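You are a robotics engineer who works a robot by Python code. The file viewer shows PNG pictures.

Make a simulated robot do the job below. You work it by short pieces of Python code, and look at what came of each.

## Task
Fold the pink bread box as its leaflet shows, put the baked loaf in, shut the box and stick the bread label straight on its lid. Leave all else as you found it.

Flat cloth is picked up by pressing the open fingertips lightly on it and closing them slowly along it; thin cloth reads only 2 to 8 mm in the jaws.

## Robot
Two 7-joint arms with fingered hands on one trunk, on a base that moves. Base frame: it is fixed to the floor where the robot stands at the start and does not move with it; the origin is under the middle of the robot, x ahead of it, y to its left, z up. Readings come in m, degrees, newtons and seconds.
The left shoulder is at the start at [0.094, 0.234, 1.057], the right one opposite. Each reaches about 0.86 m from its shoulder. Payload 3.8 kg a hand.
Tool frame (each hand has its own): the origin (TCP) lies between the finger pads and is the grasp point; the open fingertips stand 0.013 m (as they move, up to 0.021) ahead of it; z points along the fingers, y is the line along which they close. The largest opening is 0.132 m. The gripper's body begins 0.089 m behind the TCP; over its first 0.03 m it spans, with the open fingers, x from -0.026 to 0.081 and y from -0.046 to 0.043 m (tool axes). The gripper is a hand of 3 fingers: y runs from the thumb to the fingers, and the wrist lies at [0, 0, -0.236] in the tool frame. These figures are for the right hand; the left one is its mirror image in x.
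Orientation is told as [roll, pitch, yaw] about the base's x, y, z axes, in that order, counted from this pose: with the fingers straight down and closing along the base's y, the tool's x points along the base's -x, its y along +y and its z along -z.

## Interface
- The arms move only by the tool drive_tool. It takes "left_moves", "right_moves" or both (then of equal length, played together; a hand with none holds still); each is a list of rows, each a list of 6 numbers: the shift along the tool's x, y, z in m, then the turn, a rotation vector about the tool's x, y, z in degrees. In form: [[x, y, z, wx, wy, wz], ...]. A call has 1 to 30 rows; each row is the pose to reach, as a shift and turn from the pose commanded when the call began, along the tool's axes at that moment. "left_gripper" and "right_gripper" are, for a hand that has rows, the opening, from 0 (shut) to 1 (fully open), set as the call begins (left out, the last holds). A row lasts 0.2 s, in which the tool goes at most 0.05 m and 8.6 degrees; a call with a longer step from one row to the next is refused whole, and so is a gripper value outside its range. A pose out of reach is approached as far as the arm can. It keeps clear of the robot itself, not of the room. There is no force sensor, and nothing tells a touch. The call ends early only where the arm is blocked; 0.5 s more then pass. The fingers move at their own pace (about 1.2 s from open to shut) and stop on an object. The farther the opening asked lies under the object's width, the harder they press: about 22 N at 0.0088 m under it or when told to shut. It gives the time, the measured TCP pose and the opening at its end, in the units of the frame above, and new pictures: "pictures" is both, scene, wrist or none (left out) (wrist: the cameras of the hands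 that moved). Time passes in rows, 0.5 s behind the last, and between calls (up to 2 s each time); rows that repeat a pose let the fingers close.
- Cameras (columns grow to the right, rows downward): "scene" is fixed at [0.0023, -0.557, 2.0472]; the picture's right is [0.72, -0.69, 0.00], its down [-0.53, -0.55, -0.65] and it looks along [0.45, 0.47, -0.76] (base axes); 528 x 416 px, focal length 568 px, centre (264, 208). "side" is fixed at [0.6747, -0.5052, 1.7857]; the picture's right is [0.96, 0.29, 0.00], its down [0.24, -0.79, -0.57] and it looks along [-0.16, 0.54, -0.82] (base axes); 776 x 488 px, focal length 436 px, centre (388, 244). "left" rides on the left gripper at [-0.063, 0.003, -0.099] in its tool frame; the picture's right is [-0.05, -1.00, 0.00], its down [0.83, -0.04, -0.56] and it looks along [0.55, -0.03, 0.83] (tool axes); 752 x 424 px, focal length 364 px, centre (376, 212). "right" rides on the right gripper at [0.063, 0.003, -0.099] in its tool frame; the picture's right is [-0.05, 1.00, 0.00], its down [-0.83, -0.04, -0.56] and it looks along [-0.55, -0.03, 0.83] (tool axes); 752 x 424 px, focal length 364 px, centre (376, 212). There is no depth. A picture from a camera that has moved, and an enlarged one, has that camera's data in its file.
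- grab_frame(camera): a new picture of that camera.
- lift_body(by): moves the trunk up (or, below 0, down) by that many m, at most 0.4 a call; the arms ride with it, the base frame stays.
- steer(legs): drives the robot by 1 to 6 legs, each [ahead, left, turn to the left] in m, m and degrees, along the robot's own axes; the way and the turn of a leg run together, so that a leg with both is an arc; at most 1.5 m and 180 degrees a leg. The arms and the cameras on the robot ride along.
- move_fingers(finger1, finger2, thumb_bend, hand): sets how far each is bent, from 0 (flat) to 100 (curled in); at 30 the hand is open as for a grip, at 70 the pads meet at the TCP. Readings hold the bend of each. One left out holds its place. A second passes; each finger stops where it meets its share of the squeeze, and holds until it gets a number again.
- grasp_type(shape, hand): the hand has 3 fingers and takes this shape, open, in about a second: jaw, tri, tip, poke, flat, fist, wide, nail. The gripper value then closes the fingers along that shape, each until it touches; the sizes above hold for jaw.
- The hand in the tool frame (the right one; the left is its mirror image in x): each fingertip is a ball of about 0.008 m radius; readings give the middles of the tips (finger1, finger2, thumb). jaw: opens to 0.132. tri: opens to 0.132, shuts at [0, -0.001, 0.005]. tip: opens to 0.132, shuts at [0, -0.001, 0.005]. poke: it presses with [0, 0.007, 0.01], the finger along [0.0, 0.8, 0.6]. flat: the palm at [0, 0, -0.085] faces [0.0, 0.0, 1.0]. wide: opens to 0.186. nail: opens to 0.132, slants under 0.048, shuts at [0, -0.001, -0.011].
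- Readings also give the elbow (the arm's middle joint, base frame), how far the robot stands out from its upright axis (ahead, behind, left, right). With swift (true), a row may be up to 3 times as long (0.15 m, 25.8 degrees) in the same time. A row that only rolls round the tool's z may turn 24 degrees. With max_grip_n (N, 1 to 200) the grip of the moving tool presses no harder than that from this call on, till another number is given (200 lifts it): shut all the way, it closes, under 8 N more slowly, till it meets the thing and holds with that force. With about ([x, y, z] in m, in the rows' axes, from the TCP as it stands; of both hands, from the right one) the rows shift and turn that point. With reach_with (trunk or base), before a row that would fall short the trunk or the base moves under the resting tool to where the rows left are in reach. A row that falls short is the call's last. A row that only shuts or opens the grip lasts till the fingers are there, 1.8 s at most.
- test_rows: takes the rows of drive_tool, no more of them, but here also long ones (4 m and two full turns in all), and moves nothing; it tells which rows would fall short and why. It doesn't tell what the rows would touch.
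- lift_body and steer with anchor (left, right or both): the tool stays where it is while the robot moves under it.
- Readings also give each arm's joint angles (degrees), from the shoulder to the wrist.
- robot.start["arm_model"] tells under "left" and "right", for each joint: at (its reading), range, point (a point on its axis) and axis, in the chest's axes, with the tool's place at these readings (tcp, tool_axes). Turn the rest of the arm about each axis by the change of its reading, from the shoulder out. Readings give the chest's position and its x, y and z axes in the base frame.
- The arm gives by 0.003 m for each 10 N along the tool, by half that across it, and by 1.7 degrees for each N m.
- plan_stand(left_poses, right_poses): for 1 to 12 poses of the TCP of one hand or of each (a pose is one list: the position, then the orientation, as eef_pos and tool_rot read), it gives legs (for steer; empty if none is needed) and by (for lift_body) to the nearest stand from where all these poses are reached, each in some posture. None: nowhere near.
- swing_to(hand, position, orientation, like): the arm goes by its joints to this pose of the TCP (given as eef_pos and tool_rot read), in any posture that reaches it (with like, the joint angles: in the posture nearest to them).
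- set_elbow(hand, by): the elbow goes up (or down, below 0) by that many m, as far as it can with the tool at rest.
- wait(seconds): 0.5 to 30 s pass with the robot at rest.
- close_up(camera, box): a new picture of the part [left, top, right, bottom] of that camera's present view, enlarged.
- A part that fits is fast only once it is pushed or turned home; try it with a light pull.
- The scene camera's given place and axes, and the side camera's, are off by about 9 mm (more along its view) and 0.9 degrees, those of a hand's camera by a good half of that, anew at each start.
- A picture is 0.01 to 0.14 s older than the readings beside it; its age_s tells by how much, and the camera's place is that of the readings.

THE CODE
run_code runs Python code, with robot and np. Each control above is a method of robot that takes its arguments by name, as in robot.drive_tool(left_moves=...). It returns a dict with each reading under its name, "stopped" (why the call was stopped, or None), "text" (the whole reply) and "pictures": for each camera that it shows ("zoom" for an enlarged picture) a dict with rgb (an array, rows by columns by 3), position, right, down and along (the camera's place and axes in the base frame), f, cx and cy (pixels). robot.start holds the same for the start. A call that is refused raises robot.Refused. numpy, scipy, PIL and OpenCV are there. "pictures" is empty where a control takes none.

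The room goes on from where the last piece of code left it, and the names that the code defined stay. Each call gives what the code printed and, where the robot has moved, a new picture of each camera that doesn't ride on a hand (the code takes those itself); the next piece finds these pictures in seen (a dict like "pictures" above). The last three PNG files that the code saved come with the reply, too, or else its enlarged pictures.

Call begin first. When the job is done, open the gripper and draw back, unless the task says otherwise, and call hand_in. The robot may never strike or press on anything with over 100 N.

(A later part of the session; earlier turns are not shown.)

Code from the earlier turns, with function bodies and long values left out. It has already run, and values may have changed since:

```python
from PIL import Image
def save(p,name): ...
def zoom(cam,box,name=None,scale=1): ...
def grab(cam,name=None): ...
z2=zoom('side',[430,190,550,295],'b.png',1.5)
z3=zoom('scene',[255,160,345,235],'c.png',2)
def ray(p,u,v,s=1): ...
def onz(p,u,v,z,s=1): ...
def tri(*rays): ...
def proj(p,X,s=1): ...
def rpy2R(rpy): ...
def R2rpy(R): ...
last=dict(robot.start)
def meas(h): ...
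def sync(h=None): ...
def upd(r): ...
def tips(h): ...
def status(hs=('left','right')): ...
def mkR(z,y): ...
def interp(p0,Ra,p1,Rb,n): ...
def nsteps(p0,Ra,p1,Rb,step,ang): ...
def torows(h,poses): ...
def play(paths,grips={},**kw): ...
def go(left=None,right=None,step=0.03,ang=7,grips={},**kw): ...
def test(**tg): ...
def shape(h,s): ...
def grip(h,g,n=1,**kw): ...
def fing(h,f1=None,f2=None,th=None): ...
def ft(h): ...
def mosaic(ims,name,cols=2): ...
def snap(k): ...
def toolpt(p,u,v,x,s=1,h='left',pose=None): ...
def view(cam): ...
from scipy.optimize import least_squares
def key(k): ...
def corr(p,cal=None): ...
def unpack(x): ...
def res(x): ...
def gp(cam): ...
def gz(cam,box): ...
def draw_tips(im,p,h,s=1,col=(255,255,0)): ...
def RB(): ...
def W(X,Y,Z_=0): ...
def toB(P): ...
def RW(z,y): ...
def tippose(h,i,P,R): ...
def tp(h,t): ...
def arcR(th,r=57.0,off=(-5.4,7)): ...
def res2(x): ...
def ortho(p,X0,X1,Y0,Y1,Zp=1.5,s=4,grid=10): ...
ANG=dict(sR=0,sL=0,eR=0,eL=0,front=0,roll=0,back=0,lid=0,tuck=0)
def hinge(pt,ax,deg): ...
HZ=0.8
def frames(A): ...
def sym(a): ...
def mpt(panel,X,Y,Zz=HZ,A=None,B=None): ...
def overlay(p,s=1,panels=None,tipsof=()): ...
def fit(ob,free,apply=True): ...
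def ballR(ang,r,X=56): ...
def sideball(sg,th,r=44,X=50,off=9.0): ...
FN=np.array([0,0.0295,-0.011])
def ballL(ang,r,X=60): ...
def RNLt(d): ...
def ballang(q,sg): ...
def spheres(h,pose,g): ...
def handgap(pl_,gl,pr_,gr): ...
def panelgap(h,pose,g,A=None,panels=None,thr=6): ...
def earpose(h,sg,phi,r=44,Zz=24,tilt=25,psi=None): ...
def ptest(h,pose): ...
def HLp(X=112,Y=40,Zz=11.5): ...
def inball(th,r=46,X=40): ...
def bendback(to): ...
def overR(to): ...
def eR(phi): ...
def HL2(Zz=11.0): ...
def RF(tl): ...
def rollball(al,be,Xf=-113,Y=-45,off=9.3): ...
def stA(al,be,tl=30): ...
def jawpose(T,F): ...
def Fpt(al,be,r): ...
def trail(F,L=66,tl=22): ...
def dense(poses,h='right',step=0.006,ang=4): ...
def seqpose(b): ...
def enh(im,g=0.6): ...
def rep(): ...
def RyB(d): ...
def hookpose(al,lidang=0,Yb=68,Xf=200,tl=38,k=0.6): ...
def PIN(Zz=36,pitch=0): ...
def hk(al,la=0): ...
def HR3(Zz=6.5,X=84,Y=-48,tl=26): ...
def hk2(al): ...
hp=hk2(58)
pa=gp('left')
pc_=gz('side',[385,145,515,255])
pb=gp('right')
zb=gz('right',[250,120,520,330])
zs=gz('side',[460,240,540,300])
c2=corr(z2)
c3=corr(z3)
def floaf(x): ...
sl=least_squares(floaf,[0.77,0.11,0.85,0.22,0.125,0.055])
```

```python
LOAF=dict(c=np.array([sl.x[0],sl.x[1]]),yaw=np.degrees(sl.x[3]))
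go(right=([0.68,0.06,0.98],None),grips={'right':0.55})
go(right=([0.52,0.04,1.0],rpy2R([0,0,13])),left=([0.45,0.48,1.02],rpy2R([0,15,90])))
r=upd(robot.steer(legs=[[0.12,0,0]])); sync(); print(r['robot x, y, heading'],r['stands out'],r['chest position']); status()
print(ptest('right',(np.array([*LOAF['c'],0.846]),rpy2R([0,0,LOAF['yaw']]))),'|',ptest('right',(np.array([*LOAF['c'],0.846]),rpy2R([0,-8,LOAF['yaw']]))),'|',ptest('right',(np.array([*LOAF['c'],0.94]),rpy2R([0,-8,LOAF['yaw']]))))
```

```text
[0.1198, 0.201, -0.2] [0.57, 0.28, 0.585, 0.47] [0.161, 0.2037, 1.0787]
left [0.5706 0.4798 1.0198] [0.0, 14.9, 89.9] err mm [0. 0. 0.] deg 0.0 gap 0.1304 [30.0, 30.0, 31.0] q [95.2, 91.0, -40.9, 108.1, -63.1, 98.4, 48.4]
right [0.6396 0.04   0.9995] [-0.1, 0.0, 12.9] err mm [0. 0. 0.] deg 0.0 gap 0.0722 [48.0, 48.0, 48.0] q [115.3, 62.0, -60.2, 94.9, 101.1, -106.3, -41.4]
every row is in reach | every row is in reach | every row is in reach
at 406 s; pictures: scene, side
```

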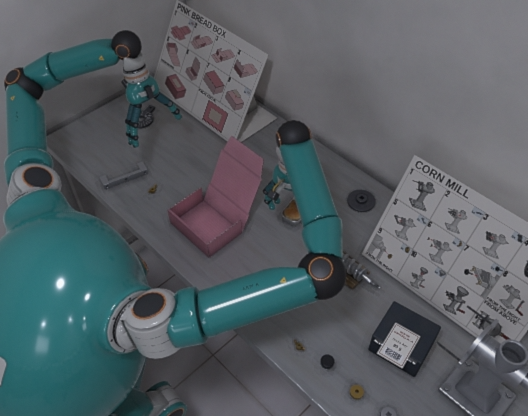

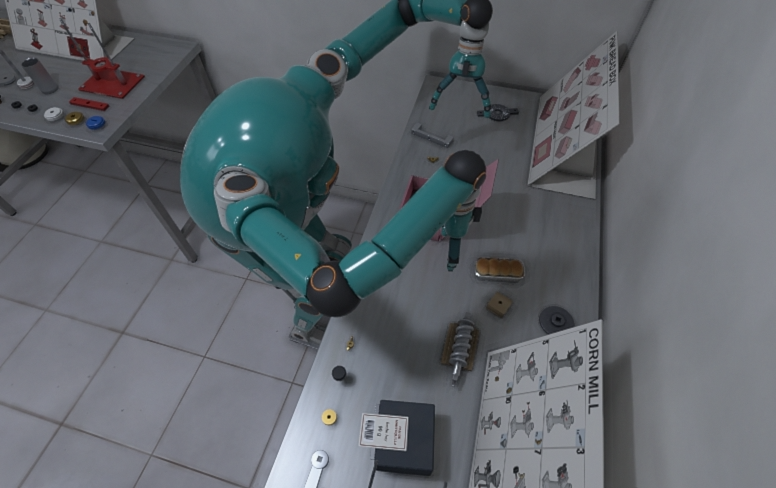

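```python
Rl=rpy2R([0,0,LOAF['yaw']]); cx_,cy_=LOAF['c']
for P in ([0.764,0.06,0.93],[cx_,cy_,0.92],[cx_,cy_,0.8475]): print(panelgap('right',(np.array(P),Rl),0.57,thr=40))
go(right=([0.764,0.06,0.94],Rl),grips={'right':0.58}); go(right=([cx_,cy_,0.92],Rl))
i0=gp('right')['rgb']
go(right=([cx_,cy_,0.8475],Rl),step=0.012); status(['right'])
mosaic([i0,gp('right')['rgb'],gz('side',[460,230,540,310])['rgb']],'a.png')
```

```text
{}
{}
{'table': (13.5, 'f10')}
right [0.764  0.1172 0.8477] [-0.2, 0.0, 12.9] err mm [ 0.2 -0.4  0.2] deg 0.3 gap 0.0762 [47.0, 47.0, 47.0] q [111.9, 35.5, -72.4, 55.5, 88.8, -90.8, -58.9]
at 410 s; pictures: scene, side, a.png
```

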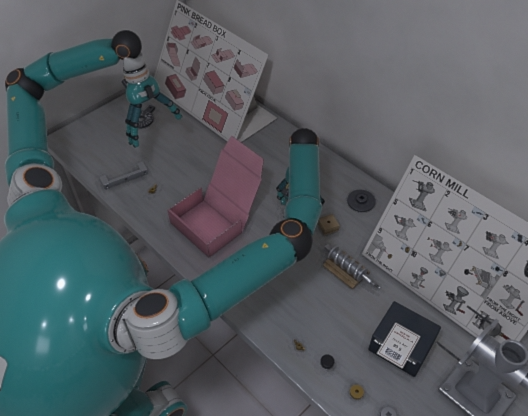

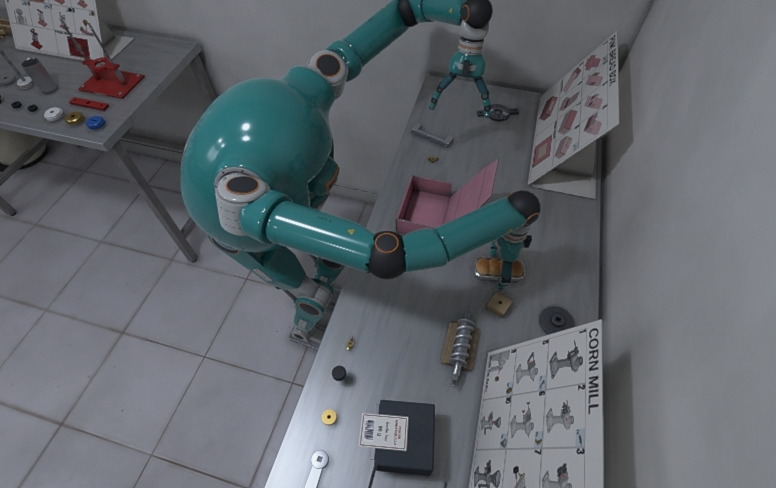

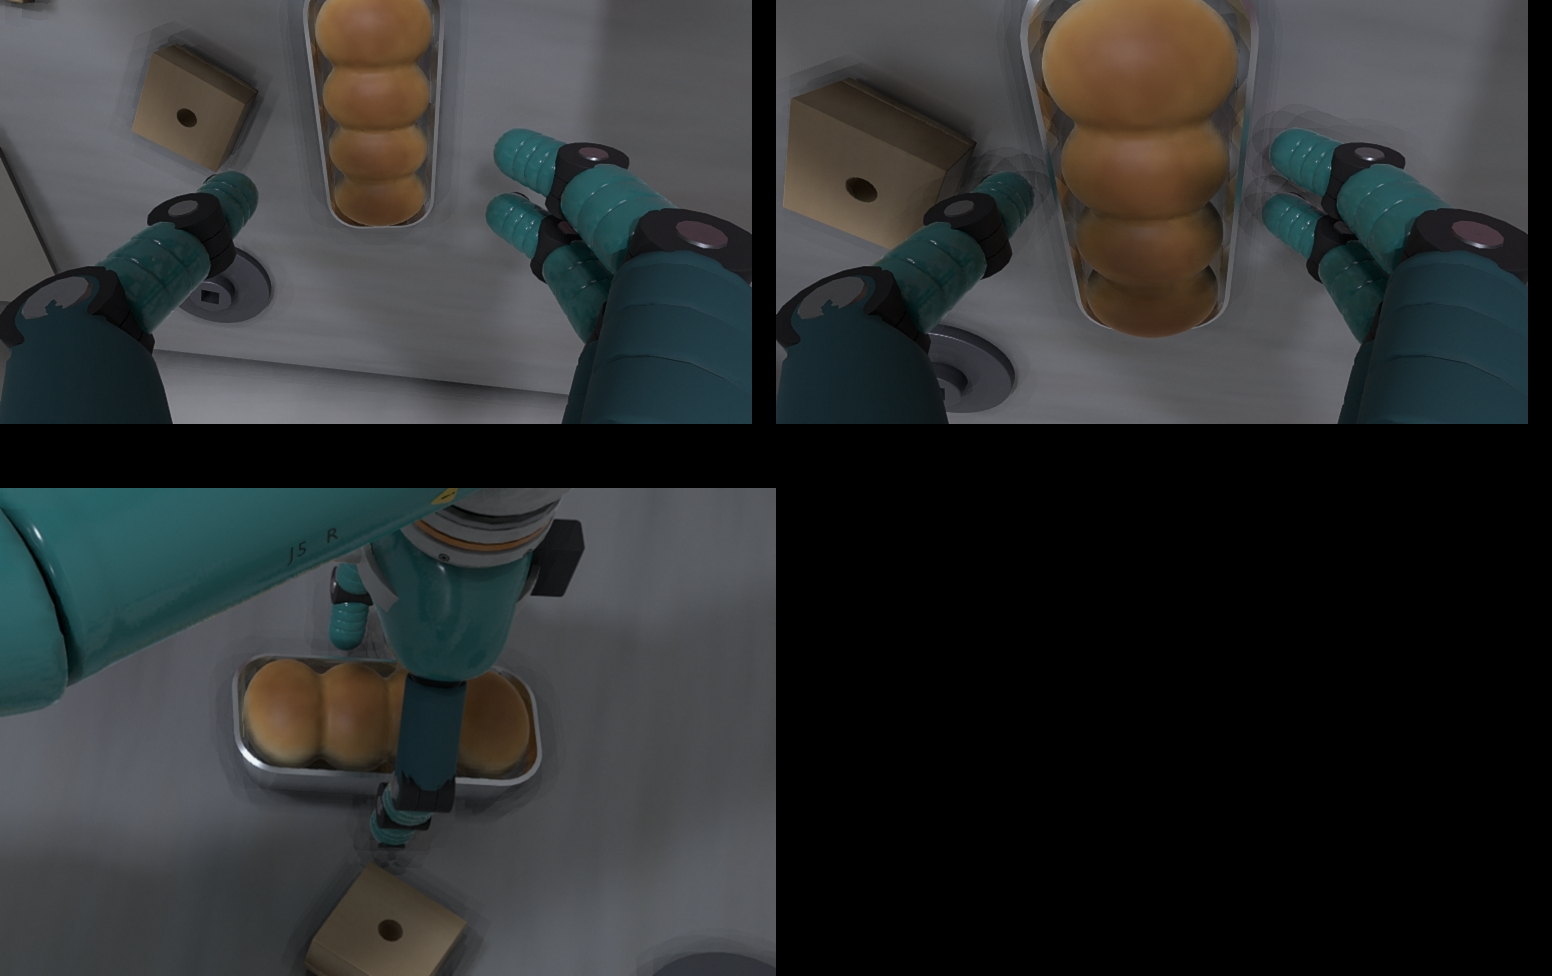

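```python
grip('right',0,6,max_grip_n=8); ft('right')
go(right=([cx_,cy_,0.875],Rl),step=0.008); ft('right'); i0=gp('right')['rgb']
go(right=([cx_-0.01,cy_-0.04,0.94],Rl),step=0.015)
Rb=RW([0,0,-1],[-1,0,0])
go(right=([0.57,0.06,0.945],Rb),step=0.02,ang=6)
go(right=(W(68,0,115),Rb),step=0.02); ft('right'); status(['right'])
print(panelgap('right',(W(68,0,29),Rb),0.47,thr=20))
pb=gp('right'); pd=gz('scene',[150,130,280,270]); pa=gp('left')
mosaic([i0,overlay(pb),overlay(pd),overlay(pa)],'a.png')
```

```text
jaw 0.0496 [55.0, 55.0, 55.0] [[11.5, 33.3, 5.2], [-12.0, 32.8, 4.8], [0.0, -33.5, 4.3]]
jaw 0.0496 [55.0, 55.0, 55.0] [[11.5, 33.3, 5.2], [-12.0, 32.8, 4.8], [0.0, -33.5, 4.3]]
jaw 0.0496 [55.0, 55.0, 55.0] [[11.5, 33.3, 5.2], [-12.0, 32.8, 4.8], [0.0, -33.5, 4.3]]
right [0.5478 0.2542 0.9347] [0.1, -0.1, 90.6] err mm [-0.3 -2.1 -0.8] deg 0.1 gap 0.0496 [55.0, 55.0, 55.0] q [119.6, 32.9, -66.9, 97.9, 97.5, -97.8, -88.8]
{'base': (13.9, 'f10'), 'front': (9.1, 'f11'), 'strip': (4.6, 'f11'), 'roll': (4.6, 'f11'), 'back': (8.6, 'th0'), 'lid': (15.9, 'th1'), 'eL': (10.7, 'f21'), 'eR': (11.3, 'f11'), 'table': (15.5, 'f10')}
at 421 s; pictures: scene, side, a.png
```

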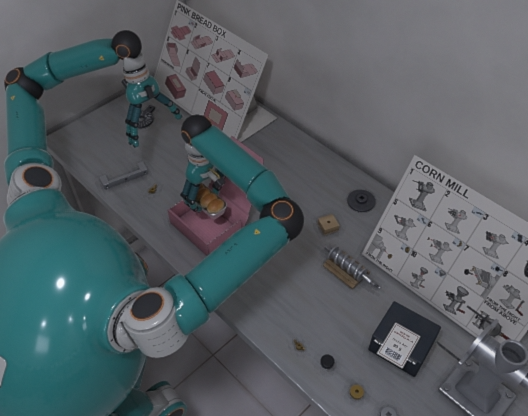

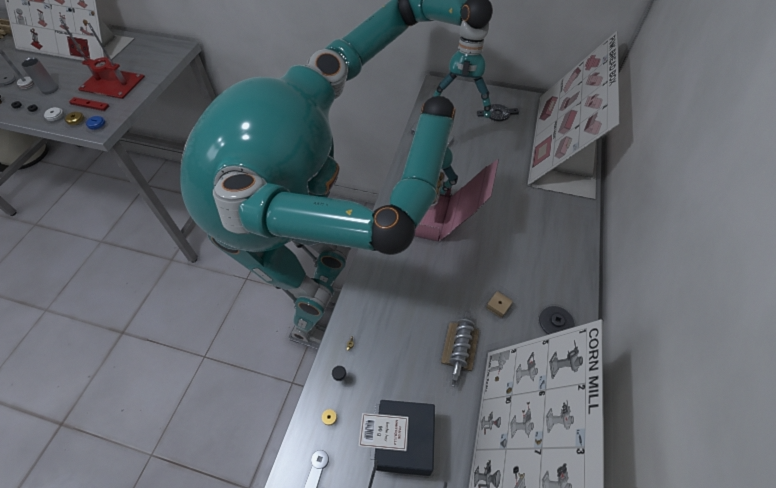

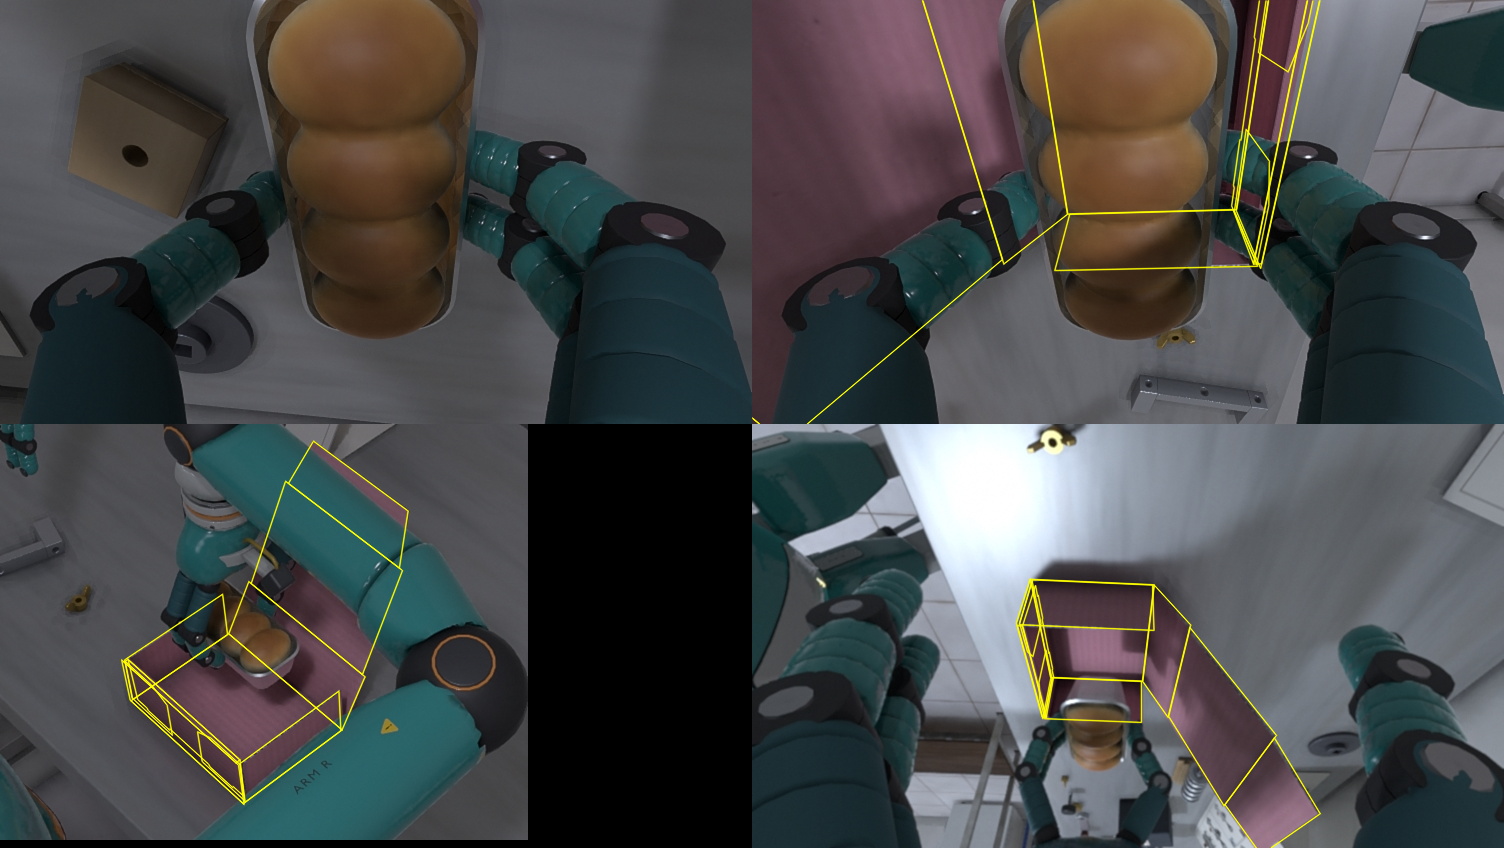

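```python
print(last['right_elbow'])
go(right=(W(69,1,45),Rb),step=0.012); go(right=(W(69,1,28.5),Rb),step=0.004); status(['right'])
grip('right',0.49,4); ft('right')
go(right=(W(69,1,50),Rb),step=0.005); i0=gp('right')['rgb']
go(right=(W(66,0,130),Rb),step=0.015)
go(right=(W(40,-90,160),Rb),grips={'right':1.0},max_grip_n=200)
pb=gp('right'); pd=gz('scene',[150,130,280,270]); pa=gp('left')
mosaic([i0,overlay(pb),overlay(pd),overlay(pa)],'a.png')
```

```text
[0.5288, -0.0421, 1.1278]
right [0.5503 0.2571 0.8493] [0.1, -0.1, 90.6] err mm [ 1.2 -0.2  0.3] deg 0.1 gap 0.0494 [55.0, 55.0, 55.0] q [112.4, 31.2, -73.1, 99.2, 89.2, -90.8, -88.7]
jaw 0.0644 [50.0, 50.0, 50.0] [[11.5, 40.8, 6.4], [-11.8, 40.8, 6.1], [0.3, -41.3, 4.0]]
at 430 s; pictures: scene, side, a.png
```

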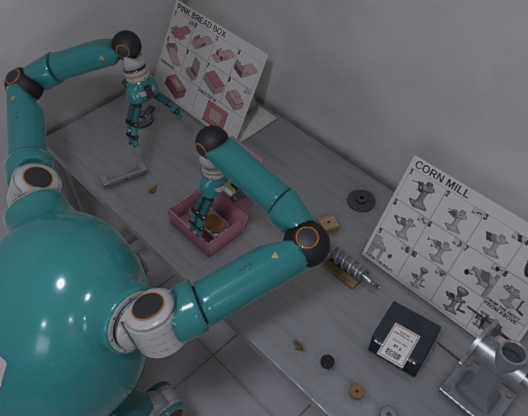

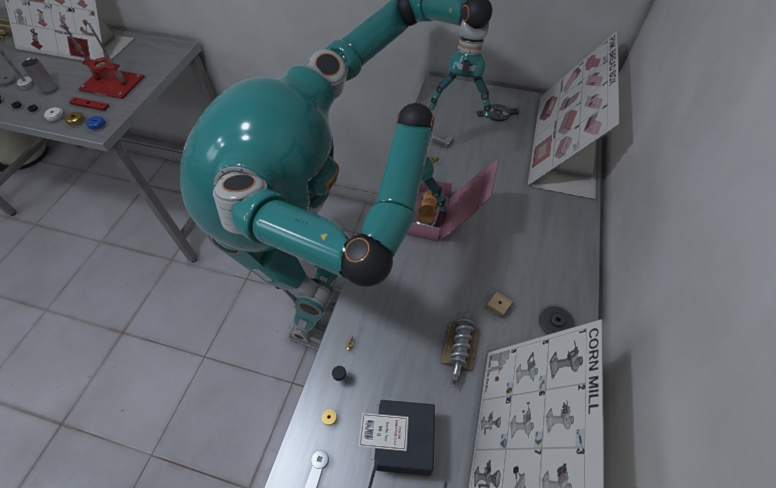

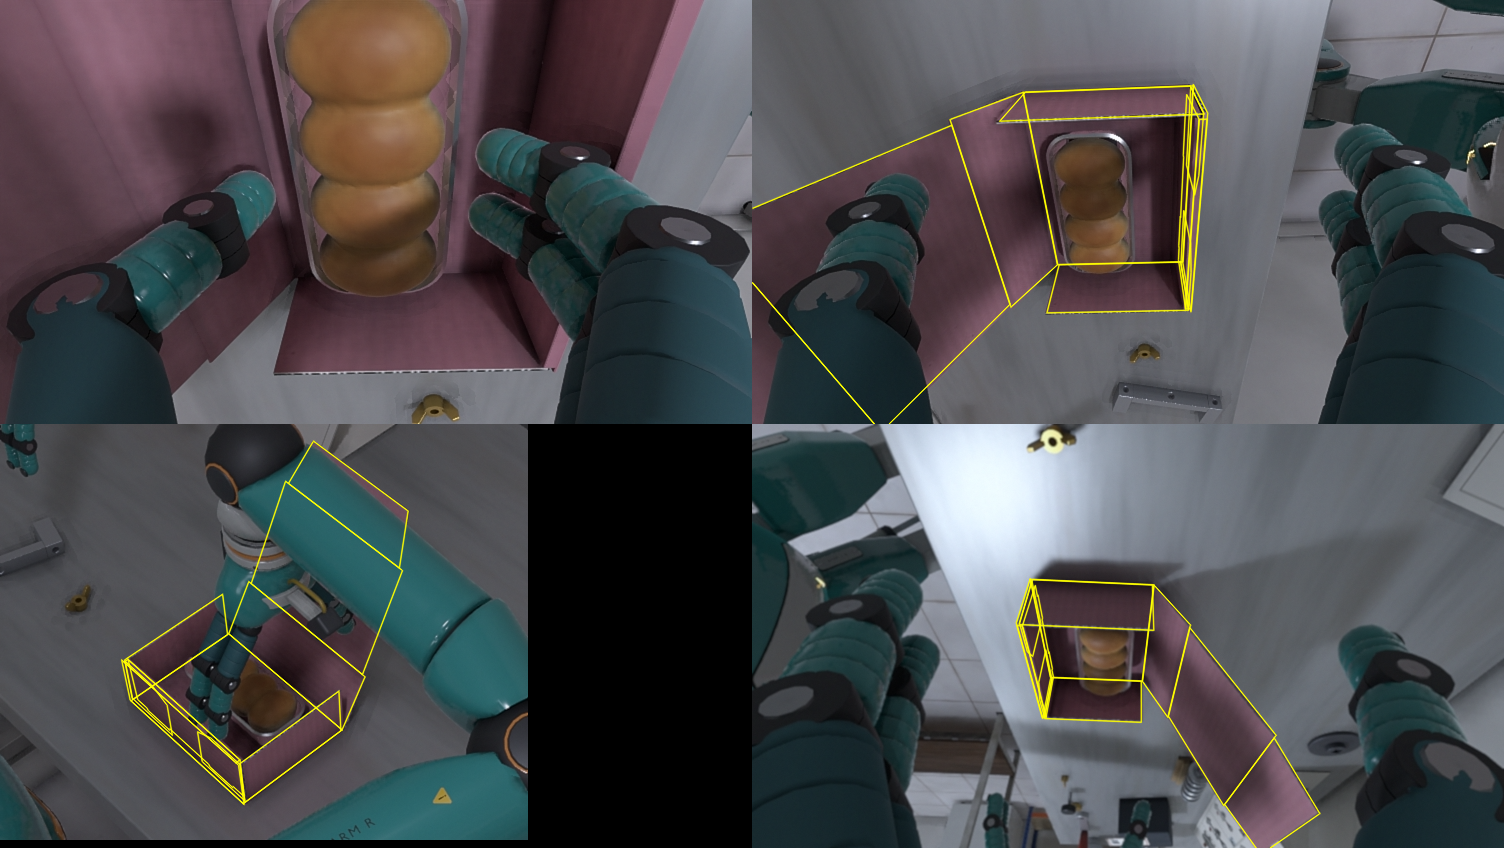

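```python
def un(deg): t=np.radians(deg); return np.array([np.cos(t),0,np.sin(t)]),np.array([-np.sin(t),0,np.cos(t)])
EY=np.array([0,1.,0])
def lidpinch(s=78,Y=66,tl=20,A=None):
    A=A or ANG; u,n=un(A['back']+A['lid']); t=np.radians(tl)
    return (mpt('lid',174+s,Y,HZ,A=A),RW(-EY*np.cos(t)-u*np.sin(t),-n))
def flappush(phi,sg,r=41,Y=-48,A=None,off=9.3):
    A=dict(A or ANG,tuck=phi); u,n=un(A['back']+A['lid']+phi)
    z=EY+np.array([0,0,-0.3])+np.array([0.1,0,0]); R=RW(z,sg*u)
    lead=np.sign((R.T@RB()@n)[0])
    return tippose('right',np.array([0.012*lead,0.0025,0.004]),mpt('tuck',286+r,Y,HZ-off,A=A),R)
LP=lidpinch()
print(panelgap('left',LP,0.012,thr=10))
test(left=[lidpinch(Y=130),LP])
for sg in (1,-1):
    for phi in (0,45,90,128): print(sg,phi,handgap(LP,0.012,flappush(phi,sg),0),panelgap('right',flappush(phi,sg),0,dict(ANG,tuck=phi),thr=10))
    test(right=[flappush(-25,sg,Y=-110)]+[flappush(phi,sg) for phi in (-25,0,45,90,128)])
```

```text
{'lid': (-4.9, 'f20')}
every row is in reach
left fingertips at the last pose, as now bent (base frame): [[0.729, 0.315, 0.916], [0.719, 0.323, 0.896], [0.592, 0.318, 0.975]]
1 0 (107.4, 'f10', 'f10') {'tuck': (-1.2, 'f10')}
1 45 (107.5, 'f10', 'f10') {'tuck': (-0.2, 'f10')}
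1 90 (103.0, 'f10', 'f10') {'tuck': (0.0, 'f10')}
1 128 (97.2, 'f10', 'f10') {'tuck': (0.0, 'f10')}
every row is in reach
right fingertips at the last pose, as now bent (base frame): [[0.565, 0.212, 0.96], [0.56, 0.219, 0.982], [0.708, 0.21, 1.0]]
-1 0 (107.5, 'f10', 'f20') {'tuck': (-4.4, 'f21')}
-1 45 (107.6, 'f10', 'f20') {'tuck': (-0.6, 'f21')}
-1 90 (103.0, 'f10', 'f20') {'tuck': (-0.0, 'f20')}
-1 128 (97.3, 'f10', 'f20') {'tuck': (-0.0, 'f20')}
right hand would fall short: row 1, 2, 3, 4, 5, 6 (row 1: joint 7 at its end (1 is at the shoulder); short by 0.009 m and 3.0 degrees; another posture of the arm reaches the last pose; with reach_with the robot looks for a place from which the rows are in reach)
right fingertips at the last pose, as now bent (base frame): [[0.699, 0.215, 1.01], [0.704, 0.207, 0.988], [0.556, 0.214, 0.97]]
at 430 s; pictures: scene, side
```

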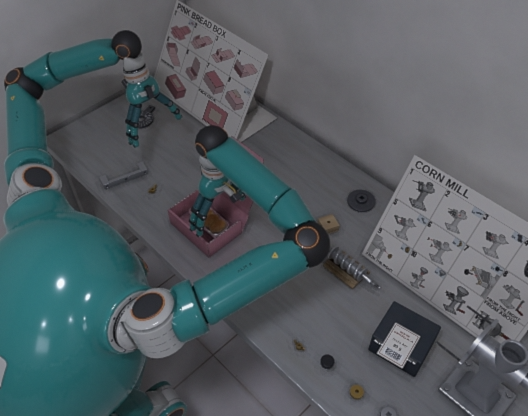

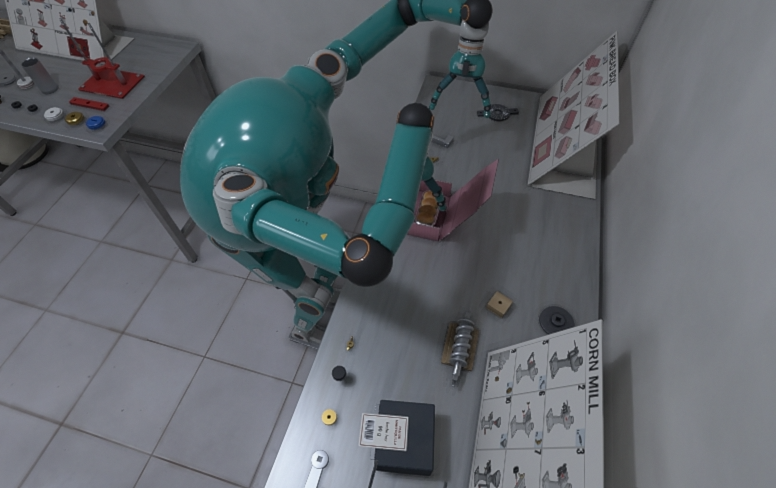

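```python
def flappush(phi,r=41,Y=38,A=None,off=9.3,tl=22):
    A=dict(A or ANG,tuck=phi); u,n=un(A['back']+A['lid']+phi); t=np.radians(tl)
    z=EY*np.cos(t)+n*np.sin(t)-u*0.25; R=RW(z,u)
    lead=np.sign((R.T@RB()@n)[0])
    return tippose('right',np.array([0.012*lead,0.0025,0.004]),mpt('tuck',286+r,Y,HZ-off,A=A),R)
LP=lidpinch(72,54)
for phi in (-25,0,45,90,128): print(phi,handgap(LP,0.012,flappush(phi),0),panelgap('right',flappush(phi),0,dict(ANG,tuck=max(phi,0)),thr=10),panelgap('left',LP,0.012,dict(ANG,tuck=max(phi,0)),thr=15),flappush(phi)[0]-0.236*flappush(phi)[1][:,2])
test(right=[flappush(-25,Y=-110)]+[flappush(phi) for phi in (-25,0,45,90,128)],left=[lidpinch(72,130)]+[LP]*5)
```

```text
-25 (35.3, 'f11', 'f20') {} {'lid': (-4.9, 'f20')} [0.8206 0.085  0.9459]
0 (46.3, 'f11', 'th0') {'tuck': (0.0, 'f10')} {'lid': (-4.9, 'f20')} [0.8183 0.085  1.0086]
45 (54.3, 'f10', 'f10') {'tuck': (0.0, 'f10')} {'lid': (-4.9, 'f20')} [0.7513 0.0844 1.097 ]
90 (40.7, 'th1', 'f10') {'tuck': (0.0, 'f10')} {'lid': (-4.9, 'f20')} [0.6414 0.0833 1.1122]
128 (22.3, 'th0', 'f10') {'tuck': (0.0, 'f10')} {'lid': (-4.9, 'f20'), 'tuck': (5.1, 'th1')} [0.5628 0.0825 1.0599]
right hand would fall short: row 1, 2, 3 (row 1: joint 5, 6 at its end (1 is at the shoulder); short by 0.082 m and 56.0 degrees; another posture of the arm reaches the last pose; with reach_with the robot looks for a place from which the rows are in reach)
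left fingertips at the last pose, as now bent (base frame): [[0.727, 0.303, 0.911], [0.716, 0.311, 0.891], [0.589, 0.306, 0.969]]
right fingertips at the last pose, as now bent (base frame): [[0.568, 0.311, 0.955], [0.562, 0.32, 0.976], [0.704, 0.282, 1.006]]
at 430 s; pictures: scene, side
```

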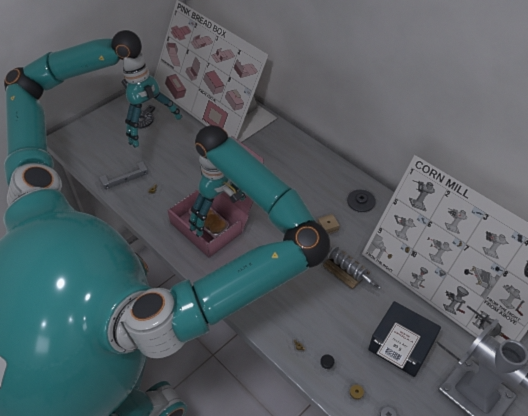

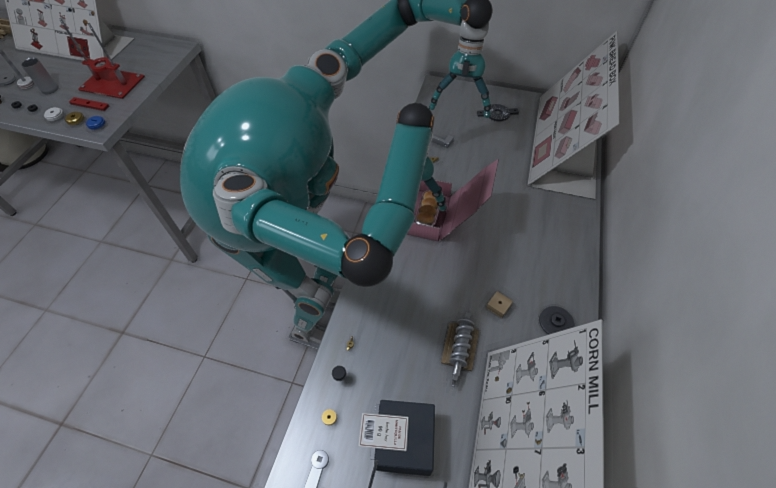

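```python
def flaphook(phi,r=42,Y=29,A=None,off=9.3,tl=36):
    A=dict(A or ANG,tuck=phi)
    return tippose('right',FN,mpt('tuck',286+r,Y,HZ-off,A=A),RF(tl))
pre=[flaphook(0,r=90,off=14),flaphook(0,r=42,off=14)]
for phi in (0,20,45,90,128): print(phi,handgap(LP,0.012,flaphook(phi),'nail'),panelgap('right',flaphook(phi),'nail',dict(ANG,tuck=max(phi,0)),thr=12))
for p_ in pre: print(panelgap('right',p_,'nail',thr=12))
test(right=pre+[flaphook(phi) for phi in (0,45,90,128)],left=[lidpinch(72,130)]+[LP]*5)
```

```text
0 (16.8, 'f10', 'th0') {'lid': (9.1, 'th0'), 'tuck': (0.0, 'f10')}
20 (28.5, 'f10', 'th0') {'tuck': (0.0, 'f10')}
45 (36.4, 'th0', 'th0') {'tuck': (0.0, 'f10')}
90 (39.2, 'th1', 'f10') {'tuck': (0.0, 'f10')}
128 (20.4, 'th0', 'f10') {'tuck': (0.0, 'f10')}
{'tuck': (3.9, 'th0')}
{'lid': (4.4, 'th0'), 'tuck': (5.3, 'f10')}
right hand would fall short: row 1, 2, 3, 4, 5, 6 (row 1: joint 7 at its end (1 is at the shoulder); short by 0.127 m and 99.0 degrees; another posture of the arm reaches the last pose; with reach_with the robot looks for a place from which the rows are in reach)
left fingertips at the last pose, as now bent (base frame): [[0.727, 0.303, 0.911], [0.716, 0.311, 0.891], [0.589, 0.306, 0.969]]
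right fingertips at the last pose, as now bent (base frame): [[0.677, 0.298, 0.986], [0.678, 0.274, 0.987], [0.557, 0.285, 0.9]]
at 430 s; pictures: scene, side
```

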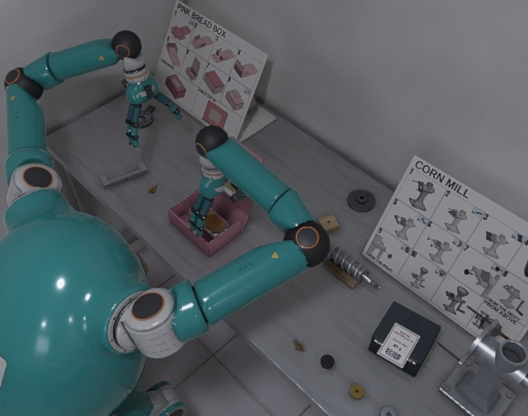

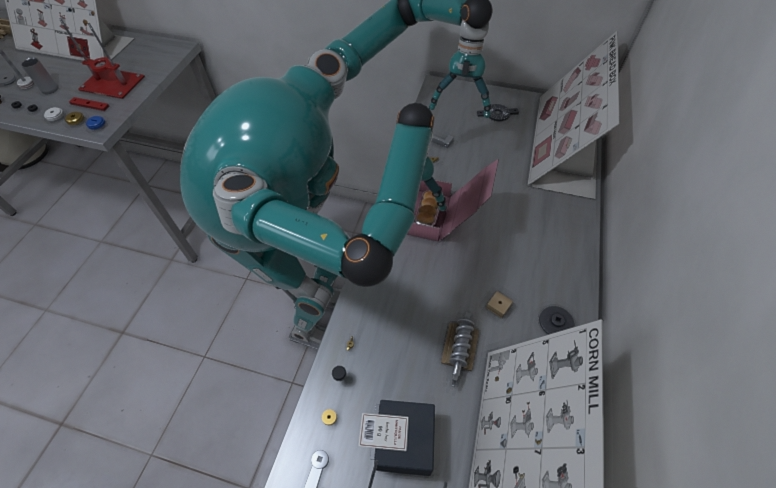

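```python
go(right=(W(70,-100,200),RW([0.2,0,-1],[0,1,0])))
shape('right','nail')
go(right=(W(110,-60,235),RF(33)),grips={'right':0.33}); status(['right'])
pre=[flaphook(0,r=85,off=13,tl=32),flaphook(0,r=42,off=13,tl=32)]
test(right=pre+[flaphook(phi,tl=33) for phi in (0,45,90,128)])
go(left=lidpinch(72,135),grips={'left':0.2}); status(['left']); print(last['left_elbow'])
pa=gp('left'); go(left=LP,step=0.015); pa2=gp('left')
mosaic([overlay(pa),overlay(pa2),overlay(gp('right'))],'a.png')
```

```text
right [0.5917 0.1952 1.0561] [32.9, 0.2, -89.6] err mm [ 1.  -1.5  0.6] deg 0.3 gap 0.0423 [61.0, 61.0, 43.0] q [137.6, 48.8, -72.2, 116.5, 86.1, -95.5, 97.1]
every row is in reach
right fingertips at the last pose, as now bent (base frame): [[0.633, 0.297, 0.974], [0.632, 0.273, 0.973], [0.581, 0.285, 0.942]]
left [0.6565 0.3918 0.9357] [-56.2, -56.8, -38.0] err mm [-0.2 -0.6 -0.7] deg 0.2 gap 0.0265 [62.0, 62.0, 62.0] q [67.0, 65.4, -29.1, 76.7, -38.4, 82.7, -142.3]
[0.398, 0.6833, 0.9874]
at 445 s; pictures: scene, side, a.png
```

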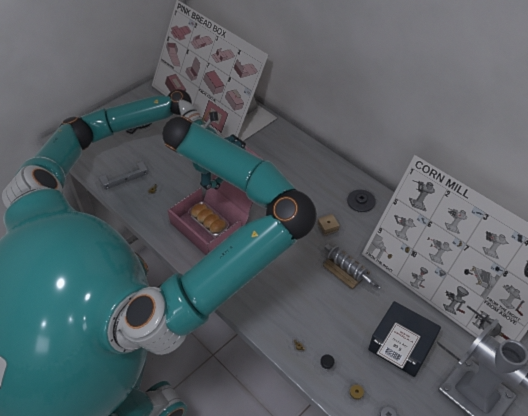

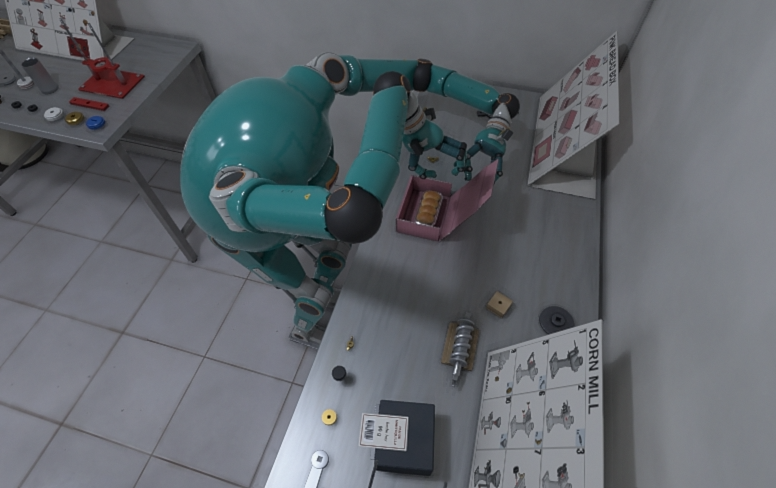

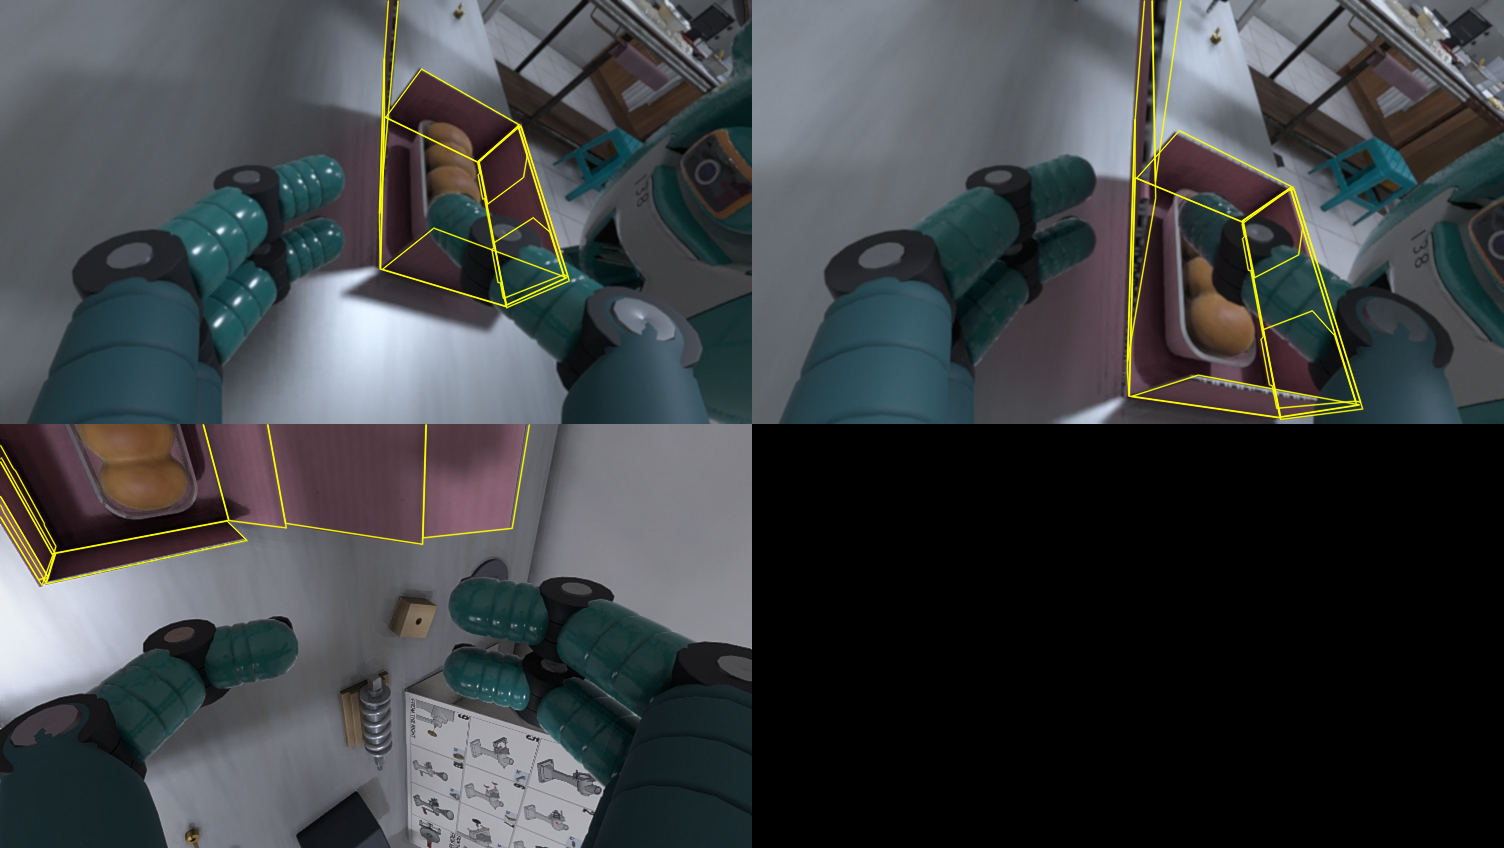

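```python
grip('left',0,3,max_grip_n=25); ft('left')
go(right=flaphook(0,r=95,off=5,tl=32,Y=0),step=0.02); go(right=pre[0],step=0.015); go(right=pre[1],step=0.01); status()
ims=[overlay(gp('right'))]
play({'right':[flaphook(phi,tl=32+phi/32) for phi in range(0,66,5)]}); status()
ANG['tuck']=65; ims+=[overlay(gp('right')),overlay(gz('side',[385,145,515,255])),overlay(gp('left'))]
mosaic(ims,'a.png')
```

```text
jaw 0.0007 [71.0, 71.0, 71.0] [[-11.3, 6.1, 4.5], [11.8, 6.3, 4.0], [-0.5, -6.9, 2.8]]
left [0.6562 0.3116 0.9361] [-56.2, -56.7, -37.8] err mm [-1.3  0.2 -0.3] deg 0.3 gap 0.0008 [71.0, 71.0, 71.0] q [70.9, 61.0, -33.3, 84.3, -42.0, 72.1, -135.8]
right [0.6875 0.2872 0.9789] [32.3, -0.1, -89.6] err mm [-0.2  0.5  0.5] deg 0.4 gap 0.0424 [61.0, 61.0, 43.0] q [131.3, 30.4, -80.3, 89.5, 74.4, -86.2, 88.2]
left [0.6559 0.3115 0.9363] [-55.9, -56.8, -38.0] err mm [-1.6  0.1 -0.1] deg 0.5 gap 0.0008 [71.0, 71.0, 70.0] q [70.9, 61.1, -33.3, 84.4, -42.0, 72.1, -135.8]
right [0.6406 0.2853 0.9863] [34.2, 0.1, -89.6] err mm [ 1.2 -0.9  1.1] deg 0.3 gap 0.0431 [61.0, 61.0, 43.0] q [133.5, 31.7, -79.8, 100.0, 74.5, -89.5, 97.5]
at 454 s; pictures: scene, side, a.png
```

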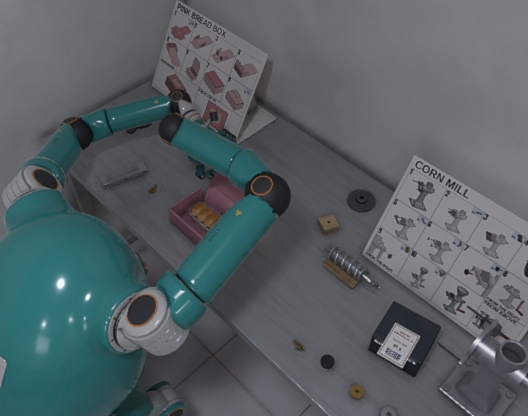

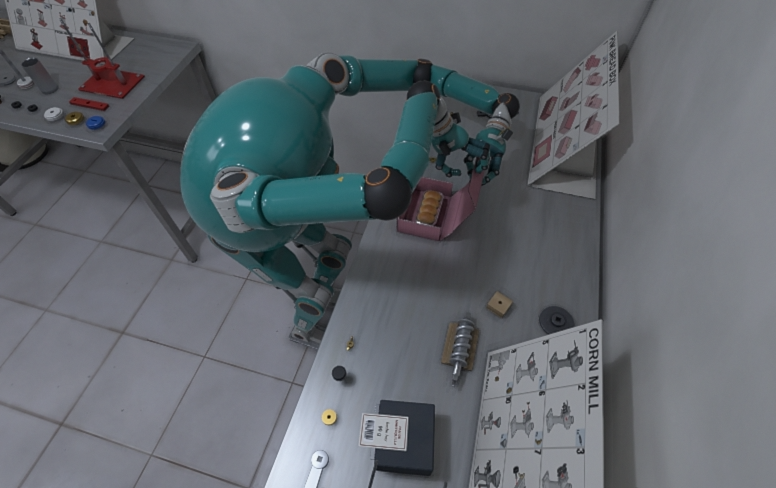

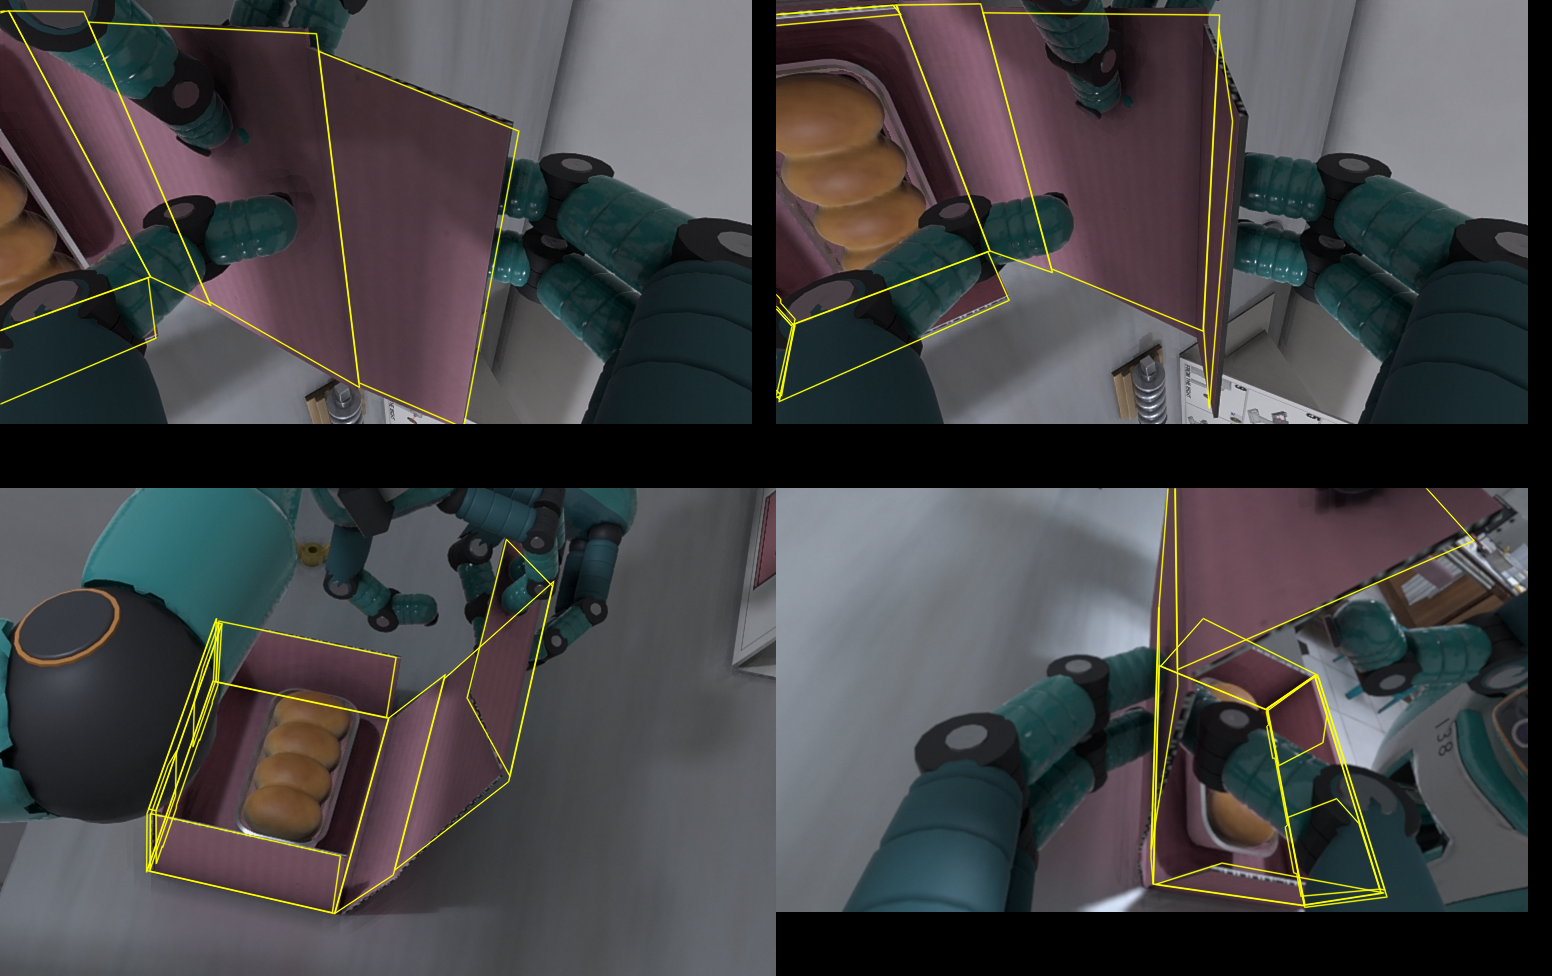

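```python
play({'right':[flaphook(phi,tl=32+phi/32) for phi in list(range(70,121,5))+[123]*3]}); status()
ANG['tuck']=120; ims=[overlay(gz('side',[385,145,515,255])),overlay(gp('left'))]
play({'right':[flaphook(phi,tl=32+phi/32) for phi in range(116,55,-6)]})
ANG['tuck']=80; pc_=gz('side',[385,145,515,255]); ims+=[overlay(pc_),overlay(gp('right'))]
mosaic(ims,'a.png')
```

```text
left [0.6562 0.3116 0.9362] [-56.2, -56.7, -37.8] err mm [-1.3  0.2 -0.2] deg 0.3 gap 0.0004 [71.0, 71.0, 70.0] q [70.9, 61.0, -33.3, 84.3, -42.0, 72.1, -135.8]
right [0.6155 0.2849 0.9516] [35.5, 0.0, -89.7] err mm [-0.4 -1.1  0.8] deg 0.4 gap 0.0428 [61.0, 60.0, 43.0] q [131.1, 30.3, -81.8, 106.6, 70.1, -90.2, 105.2]
at 459 s; pictures: scene, side, a.png
```

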